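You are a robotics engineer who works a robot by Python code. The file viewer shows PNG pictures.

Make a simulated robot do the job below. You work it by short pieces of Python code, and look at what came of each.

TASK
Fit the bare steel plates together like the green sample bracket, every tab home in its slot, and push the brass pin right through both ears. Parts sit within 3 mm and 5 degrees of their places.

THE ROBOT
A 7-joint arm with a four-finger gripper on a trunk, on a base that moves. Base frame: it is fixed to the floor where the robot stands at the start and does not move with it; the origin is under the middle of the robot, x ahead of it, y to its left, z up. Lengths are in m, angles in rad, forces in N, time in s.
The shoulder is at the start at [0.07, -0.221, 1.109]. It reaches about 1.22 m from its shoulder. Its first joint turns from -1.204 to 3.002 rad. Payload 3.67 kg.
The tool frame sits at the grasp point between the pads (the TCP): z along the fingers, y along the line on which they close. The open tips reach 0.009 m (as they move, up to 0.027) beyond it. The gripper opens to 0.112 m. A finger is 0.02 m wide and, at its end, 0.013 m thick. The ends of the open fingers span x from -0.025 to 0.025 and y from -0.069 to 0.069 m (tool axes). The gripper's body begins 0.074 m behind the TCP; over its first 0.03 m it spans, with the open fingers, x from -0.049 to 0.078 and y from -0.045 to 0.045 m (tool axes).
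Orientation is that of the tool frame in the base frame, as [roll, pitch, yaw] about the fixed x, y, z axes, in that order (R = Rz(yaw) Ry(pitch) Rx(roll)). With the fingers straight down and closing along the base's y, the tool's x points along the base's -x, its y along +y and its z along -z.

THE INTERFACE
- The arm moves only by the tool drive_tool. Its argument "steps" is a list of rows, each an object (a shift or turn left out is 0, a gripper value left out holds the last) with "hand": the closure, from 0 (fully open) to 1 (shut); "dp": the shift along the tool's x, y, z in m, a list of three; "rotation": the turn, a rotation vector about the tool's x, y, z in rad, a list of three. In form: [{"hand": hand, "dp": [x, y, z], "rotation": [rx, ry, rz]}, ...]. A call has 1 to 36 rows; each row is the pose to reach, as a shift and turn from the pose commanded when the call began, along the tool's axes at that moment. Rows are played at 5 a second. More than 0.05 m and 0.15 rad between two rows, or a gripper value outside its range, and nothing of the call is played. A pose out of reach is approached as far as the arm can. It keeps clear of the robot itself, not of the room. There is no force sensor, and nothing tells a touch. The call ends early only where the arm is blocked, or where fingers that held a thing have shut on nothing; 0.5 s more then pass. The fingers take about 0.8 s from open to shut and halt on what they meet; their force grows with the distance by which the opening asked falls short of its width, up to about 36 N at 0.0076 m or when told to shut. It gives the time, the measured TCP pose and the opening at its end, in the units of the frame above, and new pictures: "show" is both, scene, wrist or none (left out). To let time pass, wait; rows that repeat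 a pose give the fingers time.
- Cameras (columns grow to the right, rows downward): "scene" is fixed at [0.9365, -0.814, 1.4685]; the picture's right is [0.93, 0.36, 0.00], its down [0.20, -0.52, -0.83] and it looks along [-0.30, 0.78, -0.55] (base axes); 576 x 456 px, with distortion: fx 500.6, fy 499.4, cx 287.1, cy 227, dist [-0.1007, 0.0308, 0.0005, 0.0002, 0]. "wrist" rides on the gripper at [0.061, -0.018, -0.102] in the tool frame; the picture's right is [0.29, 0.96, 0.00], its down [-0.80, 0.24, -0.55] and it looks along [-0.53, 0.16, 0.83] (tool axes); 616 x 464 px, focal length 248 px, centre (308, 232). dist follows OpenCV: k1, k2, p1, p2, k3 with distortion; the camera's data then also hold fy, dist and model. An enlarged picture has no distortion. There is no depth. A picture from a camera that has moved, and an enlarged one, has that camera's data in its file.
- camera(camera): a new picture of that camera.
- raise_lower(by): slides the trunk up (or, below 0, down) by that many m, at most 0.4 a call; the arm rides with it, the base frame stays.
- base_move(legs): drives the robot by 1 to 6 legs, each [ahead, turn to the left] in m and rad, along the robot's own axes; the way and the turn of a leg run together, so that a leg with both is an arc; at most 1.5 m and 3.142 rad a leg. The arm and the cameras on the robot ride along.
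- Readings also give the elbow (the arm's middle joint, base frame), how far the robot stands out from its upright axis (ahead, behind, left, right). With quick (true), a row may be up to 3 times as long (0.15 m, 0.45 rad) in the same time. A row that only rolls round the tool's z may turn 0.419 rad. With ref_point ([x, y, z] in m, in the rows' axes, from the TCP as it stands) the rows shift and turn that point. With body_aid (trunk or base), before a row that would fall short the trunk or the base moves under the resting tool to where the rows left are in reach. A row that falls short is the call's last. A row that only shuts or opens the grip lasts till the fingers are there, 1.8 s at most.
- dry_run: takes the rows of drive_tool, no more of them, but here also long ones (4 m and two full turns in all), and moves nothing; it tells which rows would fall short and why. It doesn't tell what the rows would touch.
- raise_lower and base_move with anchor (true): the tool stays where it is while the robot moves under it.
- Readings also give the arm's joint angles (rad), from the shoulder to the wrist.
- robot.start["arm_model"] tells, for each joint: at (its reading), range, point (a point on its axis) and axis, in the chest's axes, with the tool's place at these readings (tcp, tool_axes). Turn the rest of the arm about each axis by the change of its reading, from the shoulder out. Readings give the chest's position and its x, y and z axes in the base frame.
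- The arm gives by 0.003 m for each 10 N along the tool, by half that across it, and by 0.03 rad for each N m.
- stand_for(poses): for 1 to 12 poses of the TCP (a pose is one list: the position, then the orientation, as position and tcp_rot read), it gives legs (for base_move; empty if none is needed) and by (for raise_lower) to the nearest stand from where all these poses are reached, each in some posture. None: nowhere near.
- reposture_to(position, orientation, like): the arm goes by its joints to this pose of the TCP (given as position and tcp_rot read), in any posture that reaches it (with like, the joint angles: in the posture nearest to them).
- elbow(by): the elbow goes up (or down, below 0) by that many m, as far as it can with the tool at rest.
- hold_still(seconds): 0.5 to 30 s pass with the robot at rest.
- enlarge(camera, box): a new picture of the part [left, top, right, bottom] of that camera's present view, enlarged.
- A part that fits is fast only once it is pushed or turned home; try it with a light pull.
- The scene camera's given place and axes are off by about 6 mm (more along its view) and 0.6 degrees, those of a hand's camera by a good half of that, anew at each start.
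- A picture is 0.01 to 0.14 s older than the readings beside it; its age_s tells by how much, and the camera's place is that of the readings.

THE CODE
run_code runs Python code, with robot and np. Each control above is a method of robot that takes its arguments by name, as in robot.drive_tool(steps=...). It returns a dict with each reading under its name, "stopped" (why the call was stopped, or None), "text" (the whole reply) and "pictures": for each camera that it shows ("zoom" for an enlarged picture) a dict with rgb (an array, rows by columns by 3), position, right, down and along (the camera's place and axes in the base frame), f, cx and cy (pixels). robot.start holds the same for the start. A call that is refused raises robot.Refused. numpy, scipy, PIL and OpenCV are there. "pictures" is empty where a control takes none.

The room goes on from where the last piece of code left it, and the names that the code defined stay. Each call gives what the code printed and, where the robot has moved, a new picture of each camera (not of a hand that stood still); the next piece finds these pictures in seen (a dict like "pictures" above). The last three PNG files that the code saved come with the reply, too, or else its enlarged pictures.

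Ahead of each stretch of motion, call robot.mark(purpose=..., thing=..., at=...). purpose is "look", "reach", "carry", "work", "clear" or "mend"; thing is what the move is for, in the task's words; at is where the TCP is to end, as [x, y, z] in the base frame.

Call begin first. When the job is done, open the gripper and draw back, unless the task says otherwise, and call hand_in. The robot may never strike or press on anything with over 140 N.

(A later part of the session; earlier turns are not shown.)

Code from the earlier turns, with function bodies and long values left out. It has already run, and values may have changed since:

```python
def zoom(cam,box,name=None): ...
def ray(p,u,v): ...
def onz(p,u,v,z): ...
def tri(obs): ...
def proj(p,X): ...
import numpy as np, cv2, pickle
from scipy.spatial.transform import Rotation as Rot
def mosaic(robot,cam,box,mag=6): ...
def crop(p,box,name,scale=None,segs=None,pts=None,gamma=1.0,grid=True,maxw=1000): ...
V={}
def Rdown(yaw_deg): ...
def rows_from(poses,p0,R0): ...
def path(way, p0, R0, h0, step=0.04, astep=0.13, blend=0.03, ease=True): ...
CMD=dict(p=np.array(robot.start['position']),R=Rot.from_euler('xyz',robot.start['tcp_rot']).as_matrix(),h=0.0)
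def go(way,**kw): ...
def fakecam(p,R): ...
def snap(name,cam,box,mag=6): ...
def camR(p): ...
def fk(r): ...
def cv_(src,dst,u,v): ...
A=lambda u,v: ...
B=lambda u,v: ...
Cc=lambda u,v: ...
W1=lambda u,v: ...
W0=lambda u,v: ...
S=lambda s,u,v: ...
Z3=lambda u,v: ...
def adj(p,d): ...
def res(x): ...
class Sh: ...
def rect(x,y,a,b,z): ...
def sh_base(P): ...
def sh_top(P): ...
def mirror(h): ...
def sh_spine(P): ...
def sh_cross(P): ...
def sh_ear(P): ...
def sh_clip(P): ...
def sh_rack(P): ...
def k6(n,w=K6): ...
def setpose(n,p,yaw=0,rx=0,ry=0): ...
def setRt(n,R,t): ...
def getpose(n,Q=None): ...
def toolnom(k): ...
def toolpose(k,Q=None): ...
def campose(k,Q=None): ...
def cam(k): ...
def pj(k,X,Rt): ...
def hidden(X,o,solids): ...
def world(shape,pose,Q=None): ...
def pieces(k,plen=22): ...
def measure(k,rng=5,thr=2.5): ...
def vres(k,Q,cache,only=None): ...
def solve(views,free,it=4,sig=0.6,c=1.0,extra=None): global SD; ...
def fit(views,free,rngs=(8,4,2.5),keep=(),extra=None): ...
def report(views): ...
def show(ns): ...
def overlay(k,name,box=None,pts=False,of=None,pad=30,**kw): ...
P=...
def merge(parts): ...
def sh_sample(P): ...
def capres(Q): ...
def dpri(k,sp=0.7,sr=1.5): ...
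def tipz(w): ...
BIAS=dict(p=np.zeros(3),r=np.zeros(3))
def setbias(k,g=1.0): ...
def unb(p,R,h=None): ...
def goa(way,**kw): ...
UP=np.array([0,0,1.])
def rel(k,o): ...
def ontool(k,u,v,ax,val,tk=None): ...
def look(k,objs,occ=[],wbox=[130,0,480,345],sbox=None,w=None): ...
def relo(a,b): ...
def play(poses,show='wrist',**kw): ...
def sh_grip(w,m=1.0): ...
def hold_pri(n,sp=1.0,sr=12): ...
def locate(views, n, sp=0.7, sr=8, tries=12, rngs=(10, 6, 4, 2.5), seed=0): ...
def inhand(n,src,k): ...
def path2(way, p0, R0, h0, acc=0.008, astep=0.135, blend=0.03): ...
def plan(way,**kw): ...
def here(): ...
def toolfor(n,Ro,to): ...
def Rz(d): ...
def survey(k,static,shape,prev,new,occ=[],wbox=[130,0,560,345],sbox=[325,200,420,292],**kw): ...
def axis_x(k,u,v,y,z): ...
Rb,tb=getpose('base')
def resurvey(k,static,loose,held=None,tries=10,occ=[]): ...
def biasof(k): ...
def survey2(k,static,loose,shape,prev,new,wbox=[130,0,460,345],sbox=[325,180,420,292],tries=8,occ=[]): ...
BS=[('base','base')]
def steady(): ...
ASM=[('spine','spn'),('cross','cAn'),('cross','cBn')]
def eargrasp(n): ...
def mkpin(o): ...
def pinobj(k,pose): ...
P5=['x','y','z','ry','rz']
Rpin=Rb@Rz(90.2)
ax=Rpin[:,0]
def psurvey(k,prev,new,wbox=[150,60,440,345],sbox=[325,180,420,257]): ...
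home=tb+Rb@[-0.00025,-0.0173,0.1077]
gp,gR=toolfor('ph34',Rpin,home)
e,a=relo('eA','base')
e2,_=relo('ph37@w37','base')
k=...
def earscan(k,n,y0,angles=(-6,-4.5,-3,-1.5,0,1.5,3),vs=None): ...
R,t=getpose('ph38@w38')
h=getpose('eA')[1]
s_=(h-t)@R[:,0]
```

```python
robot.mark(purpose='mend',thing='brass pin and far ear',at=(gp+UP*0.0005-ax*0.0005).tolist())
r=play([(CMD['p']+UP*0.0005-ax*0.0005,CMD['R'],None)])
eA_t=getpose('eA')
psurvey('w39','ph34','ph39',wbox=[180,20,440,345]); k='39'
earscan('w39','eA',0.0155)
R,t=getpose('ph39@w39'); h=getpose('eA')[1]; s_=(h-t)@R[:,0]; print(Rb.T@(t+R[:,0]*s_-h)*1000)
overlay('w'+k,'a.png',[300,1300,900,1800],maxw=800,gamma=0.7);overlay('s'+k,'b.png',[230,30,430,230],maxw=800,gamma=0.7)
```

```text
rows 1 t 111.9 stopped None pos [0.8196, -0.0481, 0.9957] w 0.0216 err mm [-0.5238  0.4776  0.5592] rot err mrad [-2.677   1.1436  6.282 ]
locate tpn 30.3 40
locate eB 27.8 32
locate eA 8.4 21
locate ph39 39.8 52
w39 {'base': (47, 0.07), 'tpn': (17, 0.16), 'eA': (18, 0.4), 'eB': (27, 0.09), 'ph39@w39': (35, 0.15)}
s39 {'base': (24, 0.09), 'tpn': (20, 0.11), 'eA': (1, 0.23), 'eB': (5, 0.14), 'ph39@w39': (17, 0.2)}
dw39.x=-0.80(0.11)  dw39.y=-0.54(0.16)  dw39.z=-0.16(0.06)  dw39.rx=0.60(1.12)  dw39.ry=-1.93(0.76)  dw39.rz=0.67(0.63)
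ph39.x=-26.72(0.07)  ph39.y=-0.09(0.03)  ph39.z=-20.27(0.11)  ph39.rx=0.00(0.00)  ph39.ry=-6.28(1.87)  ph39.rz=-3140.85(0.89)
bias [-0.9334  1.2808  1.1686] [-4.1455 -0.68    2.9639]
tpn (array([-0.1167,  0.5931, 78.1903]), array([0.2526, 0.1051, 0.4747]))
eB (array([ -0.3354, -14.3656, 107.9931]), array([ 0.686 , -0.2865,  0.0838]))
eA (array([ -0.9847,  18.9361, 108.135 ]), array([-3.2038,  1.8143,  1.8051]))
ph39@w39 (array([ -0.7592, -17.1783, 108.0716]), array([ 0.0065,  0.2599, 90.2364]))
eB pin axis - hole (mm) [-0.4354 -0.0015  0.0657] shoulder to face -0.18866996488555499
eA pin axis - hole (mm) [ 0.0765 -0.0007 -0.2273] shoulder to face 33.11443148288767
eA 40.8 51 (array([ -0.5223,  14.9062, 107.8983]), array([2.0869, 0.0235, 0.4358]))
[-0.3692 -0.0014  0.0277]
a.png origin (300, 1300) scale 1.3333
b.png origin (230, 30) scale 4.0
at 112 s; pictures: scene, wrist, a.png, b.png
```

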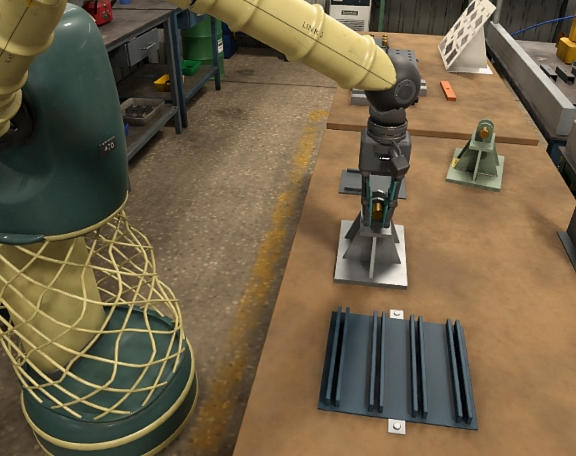

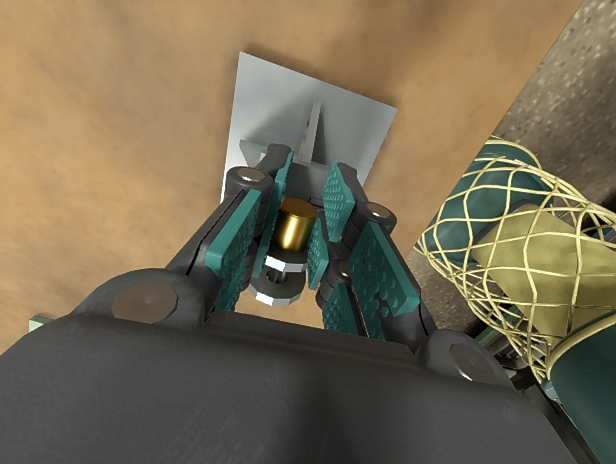

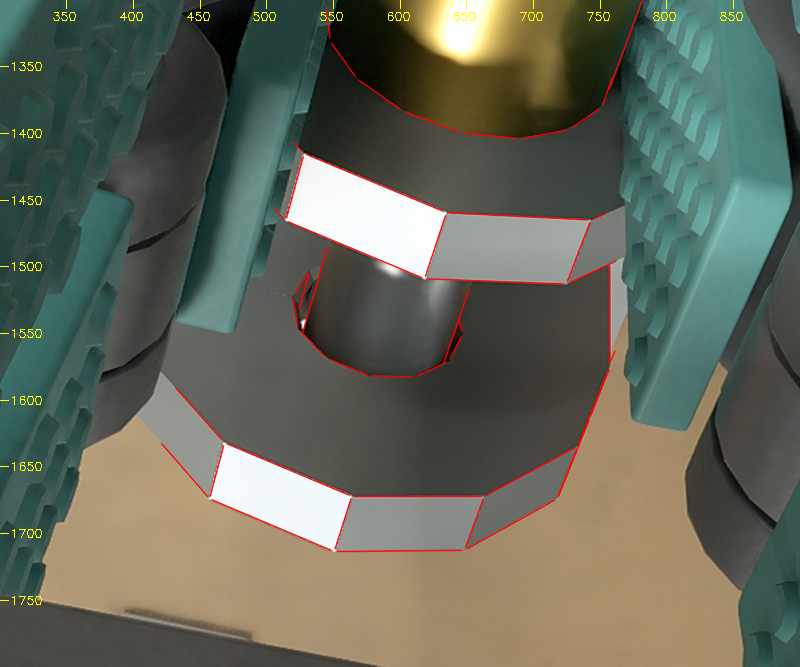

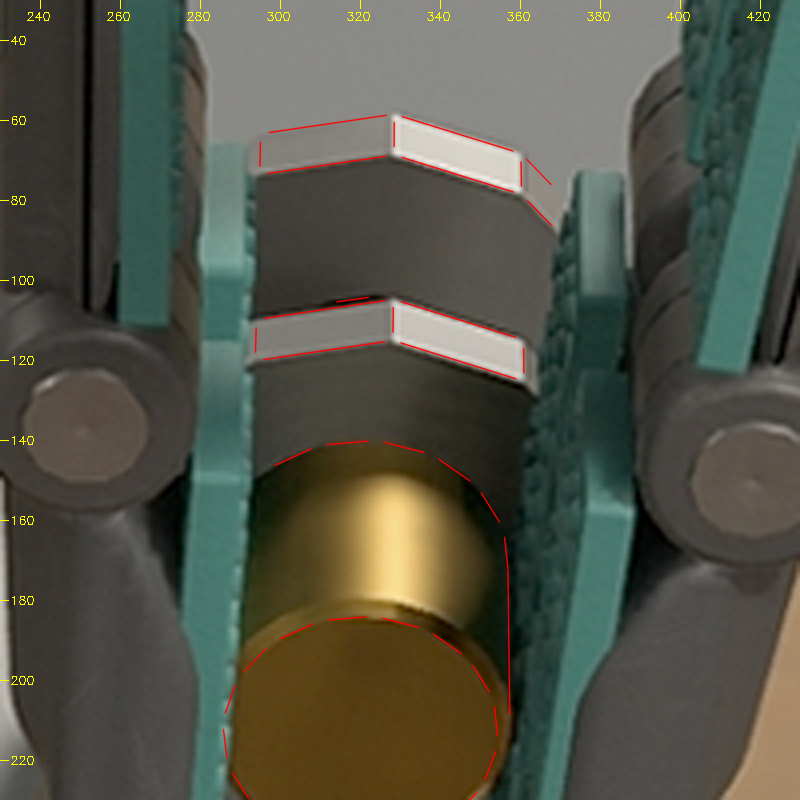

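```python
p,R=here(); end=p+UP*0.14-Rb[:,0]*0.06
robot.mark(purpose='clear',thing='brass pin',at=end.tolist())
r=play([(CMD['p'],CMD['R'],0.64)],show='none')
r=play(plan([(p-ax*0.012+UP*0.02,R,None,0.01),(p-ax*0.012+UP*0.06,R,None,0.025),(end,R,0.0,0.035)],acc=0.008,blend=0.02))
FIN=[('top','tpn'),('ear','eA'),('ear','eB')]
setRt('pinf',Rb@Rz(90.2),tb+Rb@[-0.0004,-0.0174,0.1071])
look('w40',BS,wbox=[130,40,440,320],sbox=[325,180,420,292]); vs=['w40','s40']
for v in vs: V[v]['occ']=ASM+FIN+[pinobj(v,'pinf')]
fit(['w40'],k6('dw40'),rngs=(20,12,8,4,2.5))
for v in vs: V[v].update(objs=BS+ASM+FIN+[pinobj(v,'pinf')],occ=[])
for n in ('tpn','spn','cAn','cBn'): locate(vs,n,tries=6,sp=0.3,sr=3)
earscan('w40','eA',0.0155);earscan('w40','eB',-0.0145)
locate(vs,'pinf',tries=20,sp=0.6,sr=20); P['pinf.rx']=0
for v in vs: pinobj(v,'pinf')
NS=('spn','cAn','cBn','tpn','eA','eB')
fit(vs,k6('dw40')+sum([k6(n) for n in NS],[])+k6('pinf',P5),rngs=(2.5,2.5)); report(vs)
for n in NS+('pinf',): print(n,relo(n,'base'))
overlay('w40','a.png',maxw=1100,gamma=0.8);overlay('s40','b.png',[0,0,9999,9999],maxw=1000,gamma=0.8)
snap('s41','scene',[305,110,520,300]); crop(V['s41'],[0,0,9999,9999],'c.png',maxw=1200,grid=False)
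```

```text
rows 1 t 112.7 stopped None pos [0.819, -0.0482, 0.9981] w 0.0405 err mm [-1.1238  0.3776  2.9592] rot err mrad [-3.6544  0.9401  4.2812]
rows 11 t 115.3 stopped None pos [0.7607, -0.0608, 1.1371] w 0.1119 err mm [-0.6812 -0.0033  1.9592] rot err mrad [-2.2244 -0.9942  6.2991]
locate tpn 122.1 158
locate spn 37.4 38
locate cAn 53.9 57
locate cBn 59.5 67
eA 46.4 50 (array([ -0.4937,  15.4077, 107.9404]), array([ 0.208 , -0.0751,  0.1629]))
eB 44.7 51 (array([ -0.3794, -14.5515, 107.9616]), array([ 0.2523, -0.1081,  0.0943]))
locate pinf 56.6 74
w40 {'base': (105, 0.04), 'spn': (14, 0.02), 'cAn': (27, 0.07), 'cBn': (30, 0.03), 'tpn': (115, 0.08), 'eA': (39, 0.09), 'eB': (34, 0.09), 'pinf': (44, 0.09)}
s40 {'base': (83, 0.2), 'spn': (23, 0.05), 'cAn': (31, 0.02), 'cBn': (36, 0.05), 'tpn': (37, 0.06), 'eA': (11, 0.06), 'eB': (17, 0.06), 'pinf': (28, 0.19)}
spn (array([ 0.1769,  0.4841, 69.751 ]), array([ 0.0143,  0.2194, 89.829 ]))
cAn (array([ 0.0549, 34.2936, 69.9728]), array([-0.0388,  0.0297,  0.1239]))
cBn (array([  0.329 , -33.8415,  70.0273]), array([-0.0672,  0.0224,  0.0238]))
tpn (array([-0.0892,  0.4419, 77.9734]), array([-0.0415,  0.037 ,  0.2486]))
eA (array([ -0.4014,  15.4334, 107.9459]), array([ 0.1712, -0.0363,  0.1619]))
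eB (array([ -0.3058, -14.5598, 107.9499]), array([0.0817, 0.026 , 0.1215]))
pinf (array([ -0.3768, -17.6013, 107.4542]), array([-0.    , -0.8546, 90.0123]))
a.png origin (415, 0) scale 1.0387
b.png origin (0, 0) scale 1.4728
c.png origin (0, 0) scale 0.9016
at 115 s; pictures: scene, wrist, a.png, b.png, c.png
```

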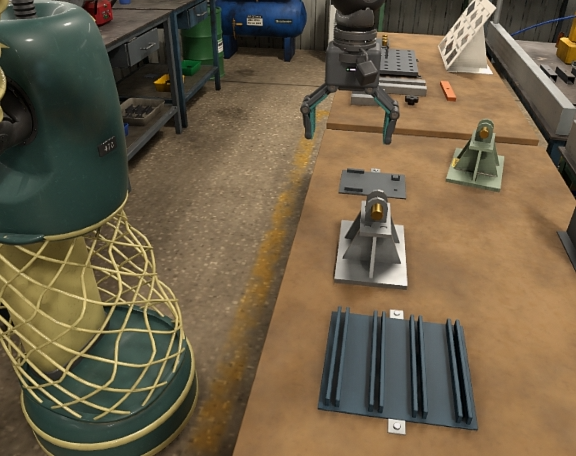

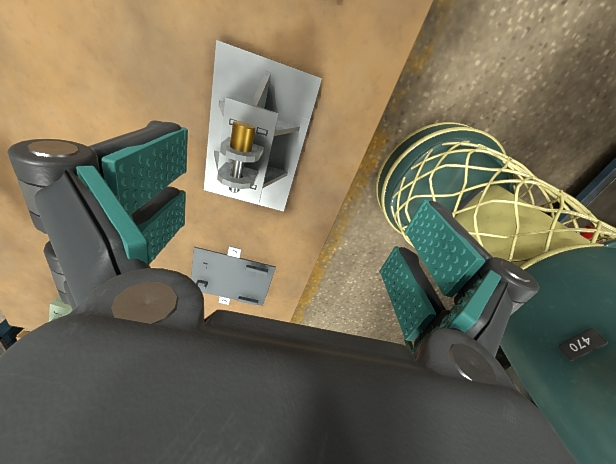

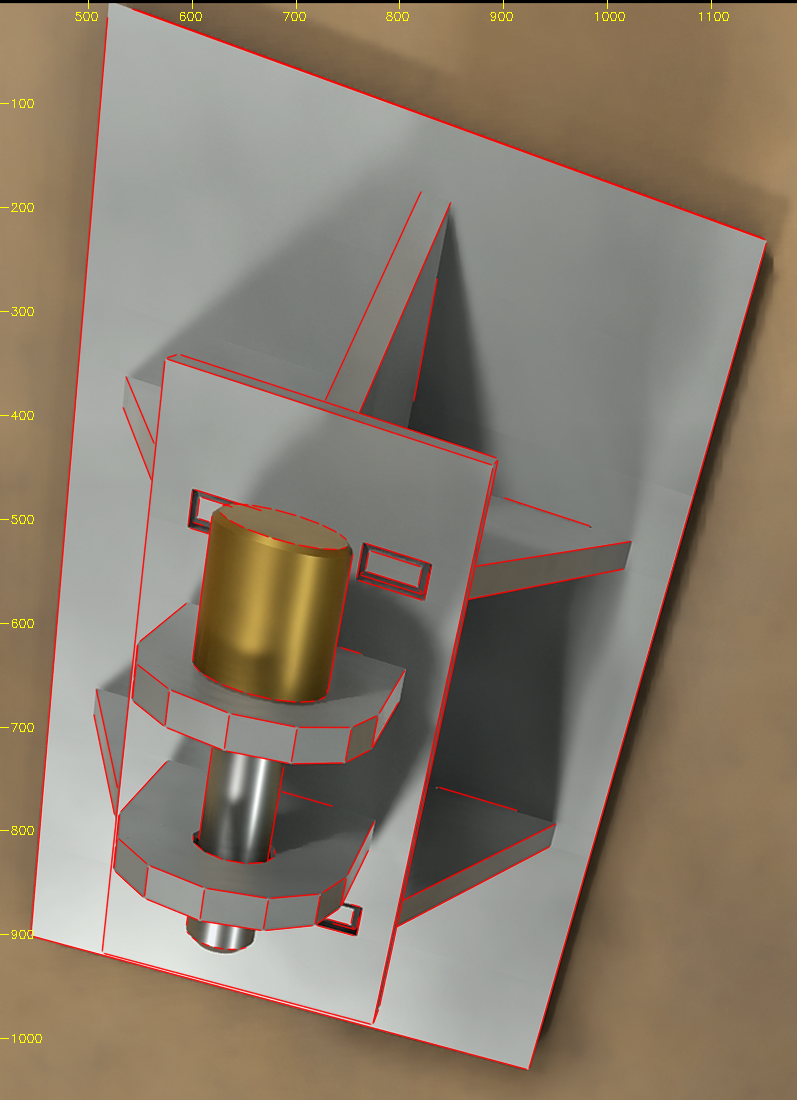

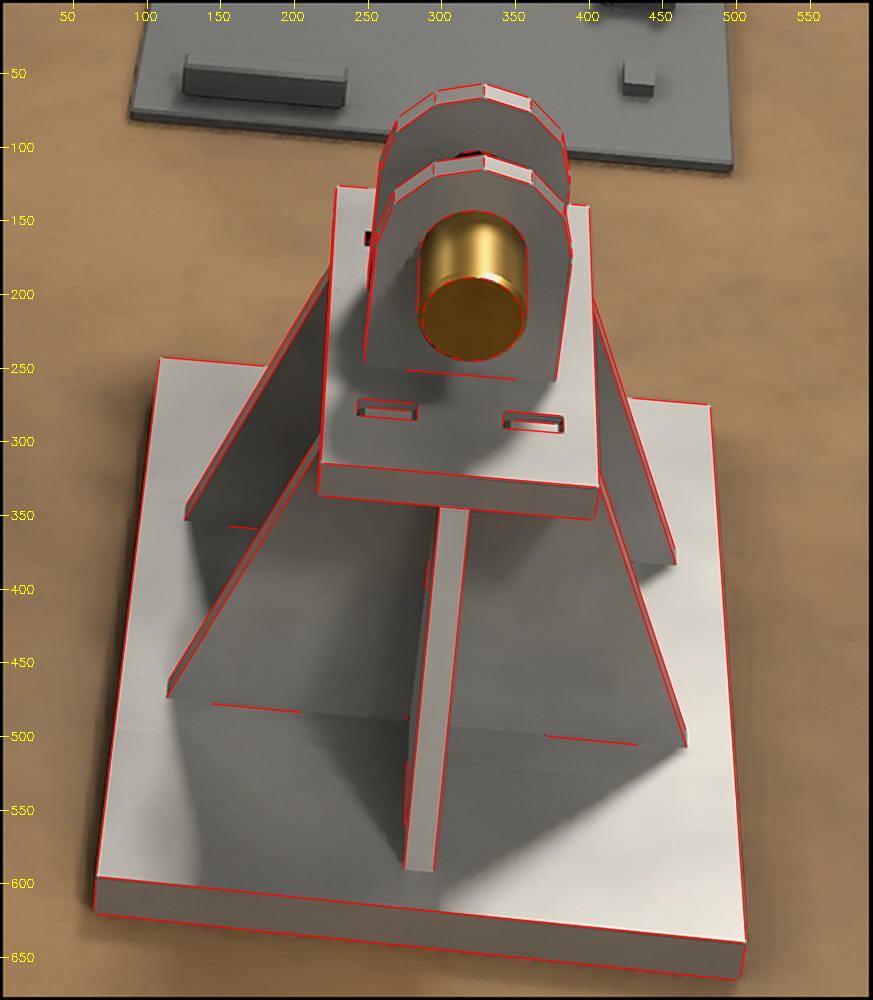

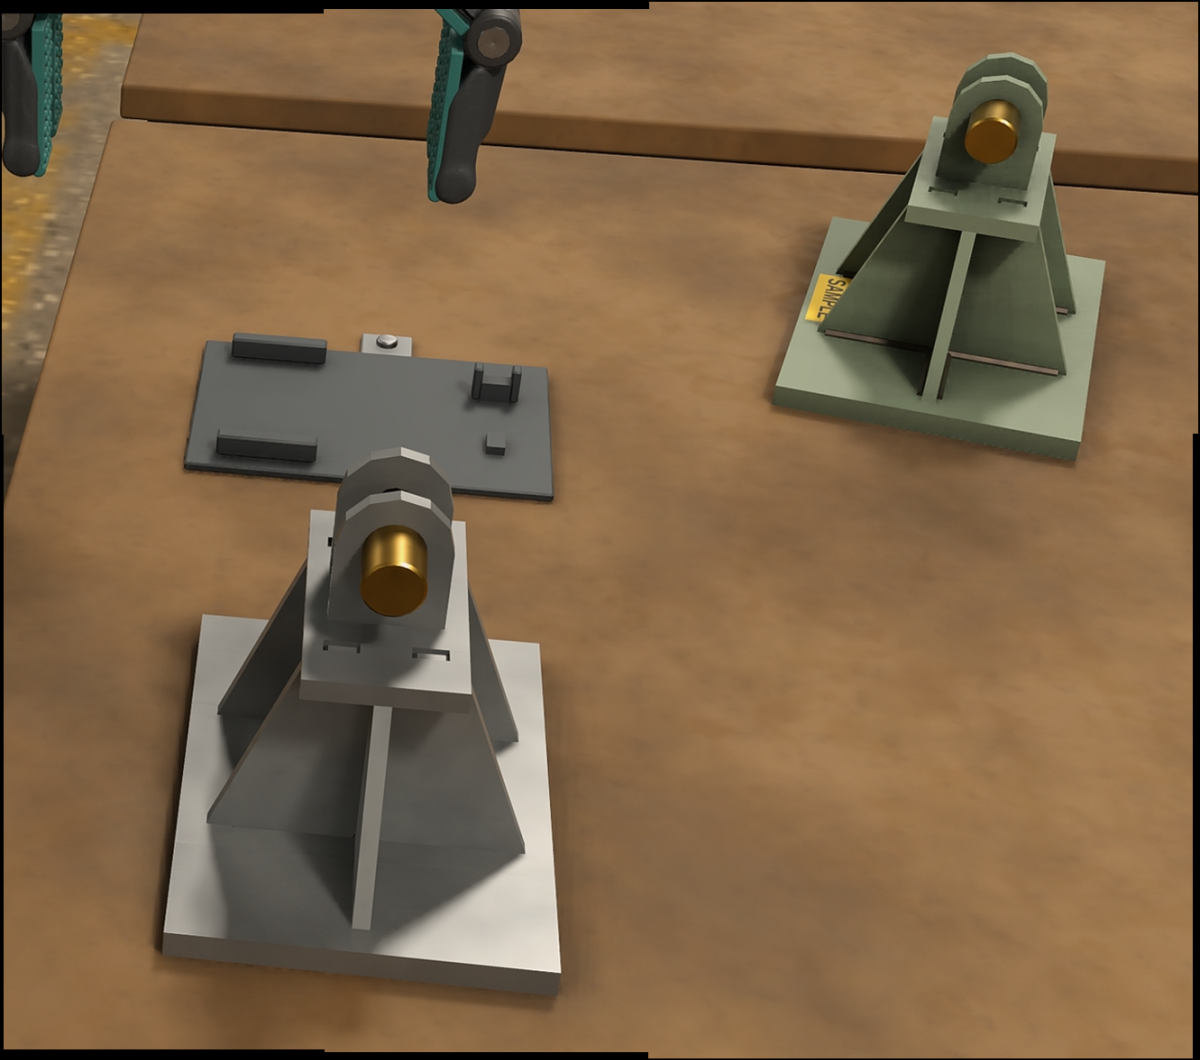

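Request:
hand_in()

```text
Handed in.
```

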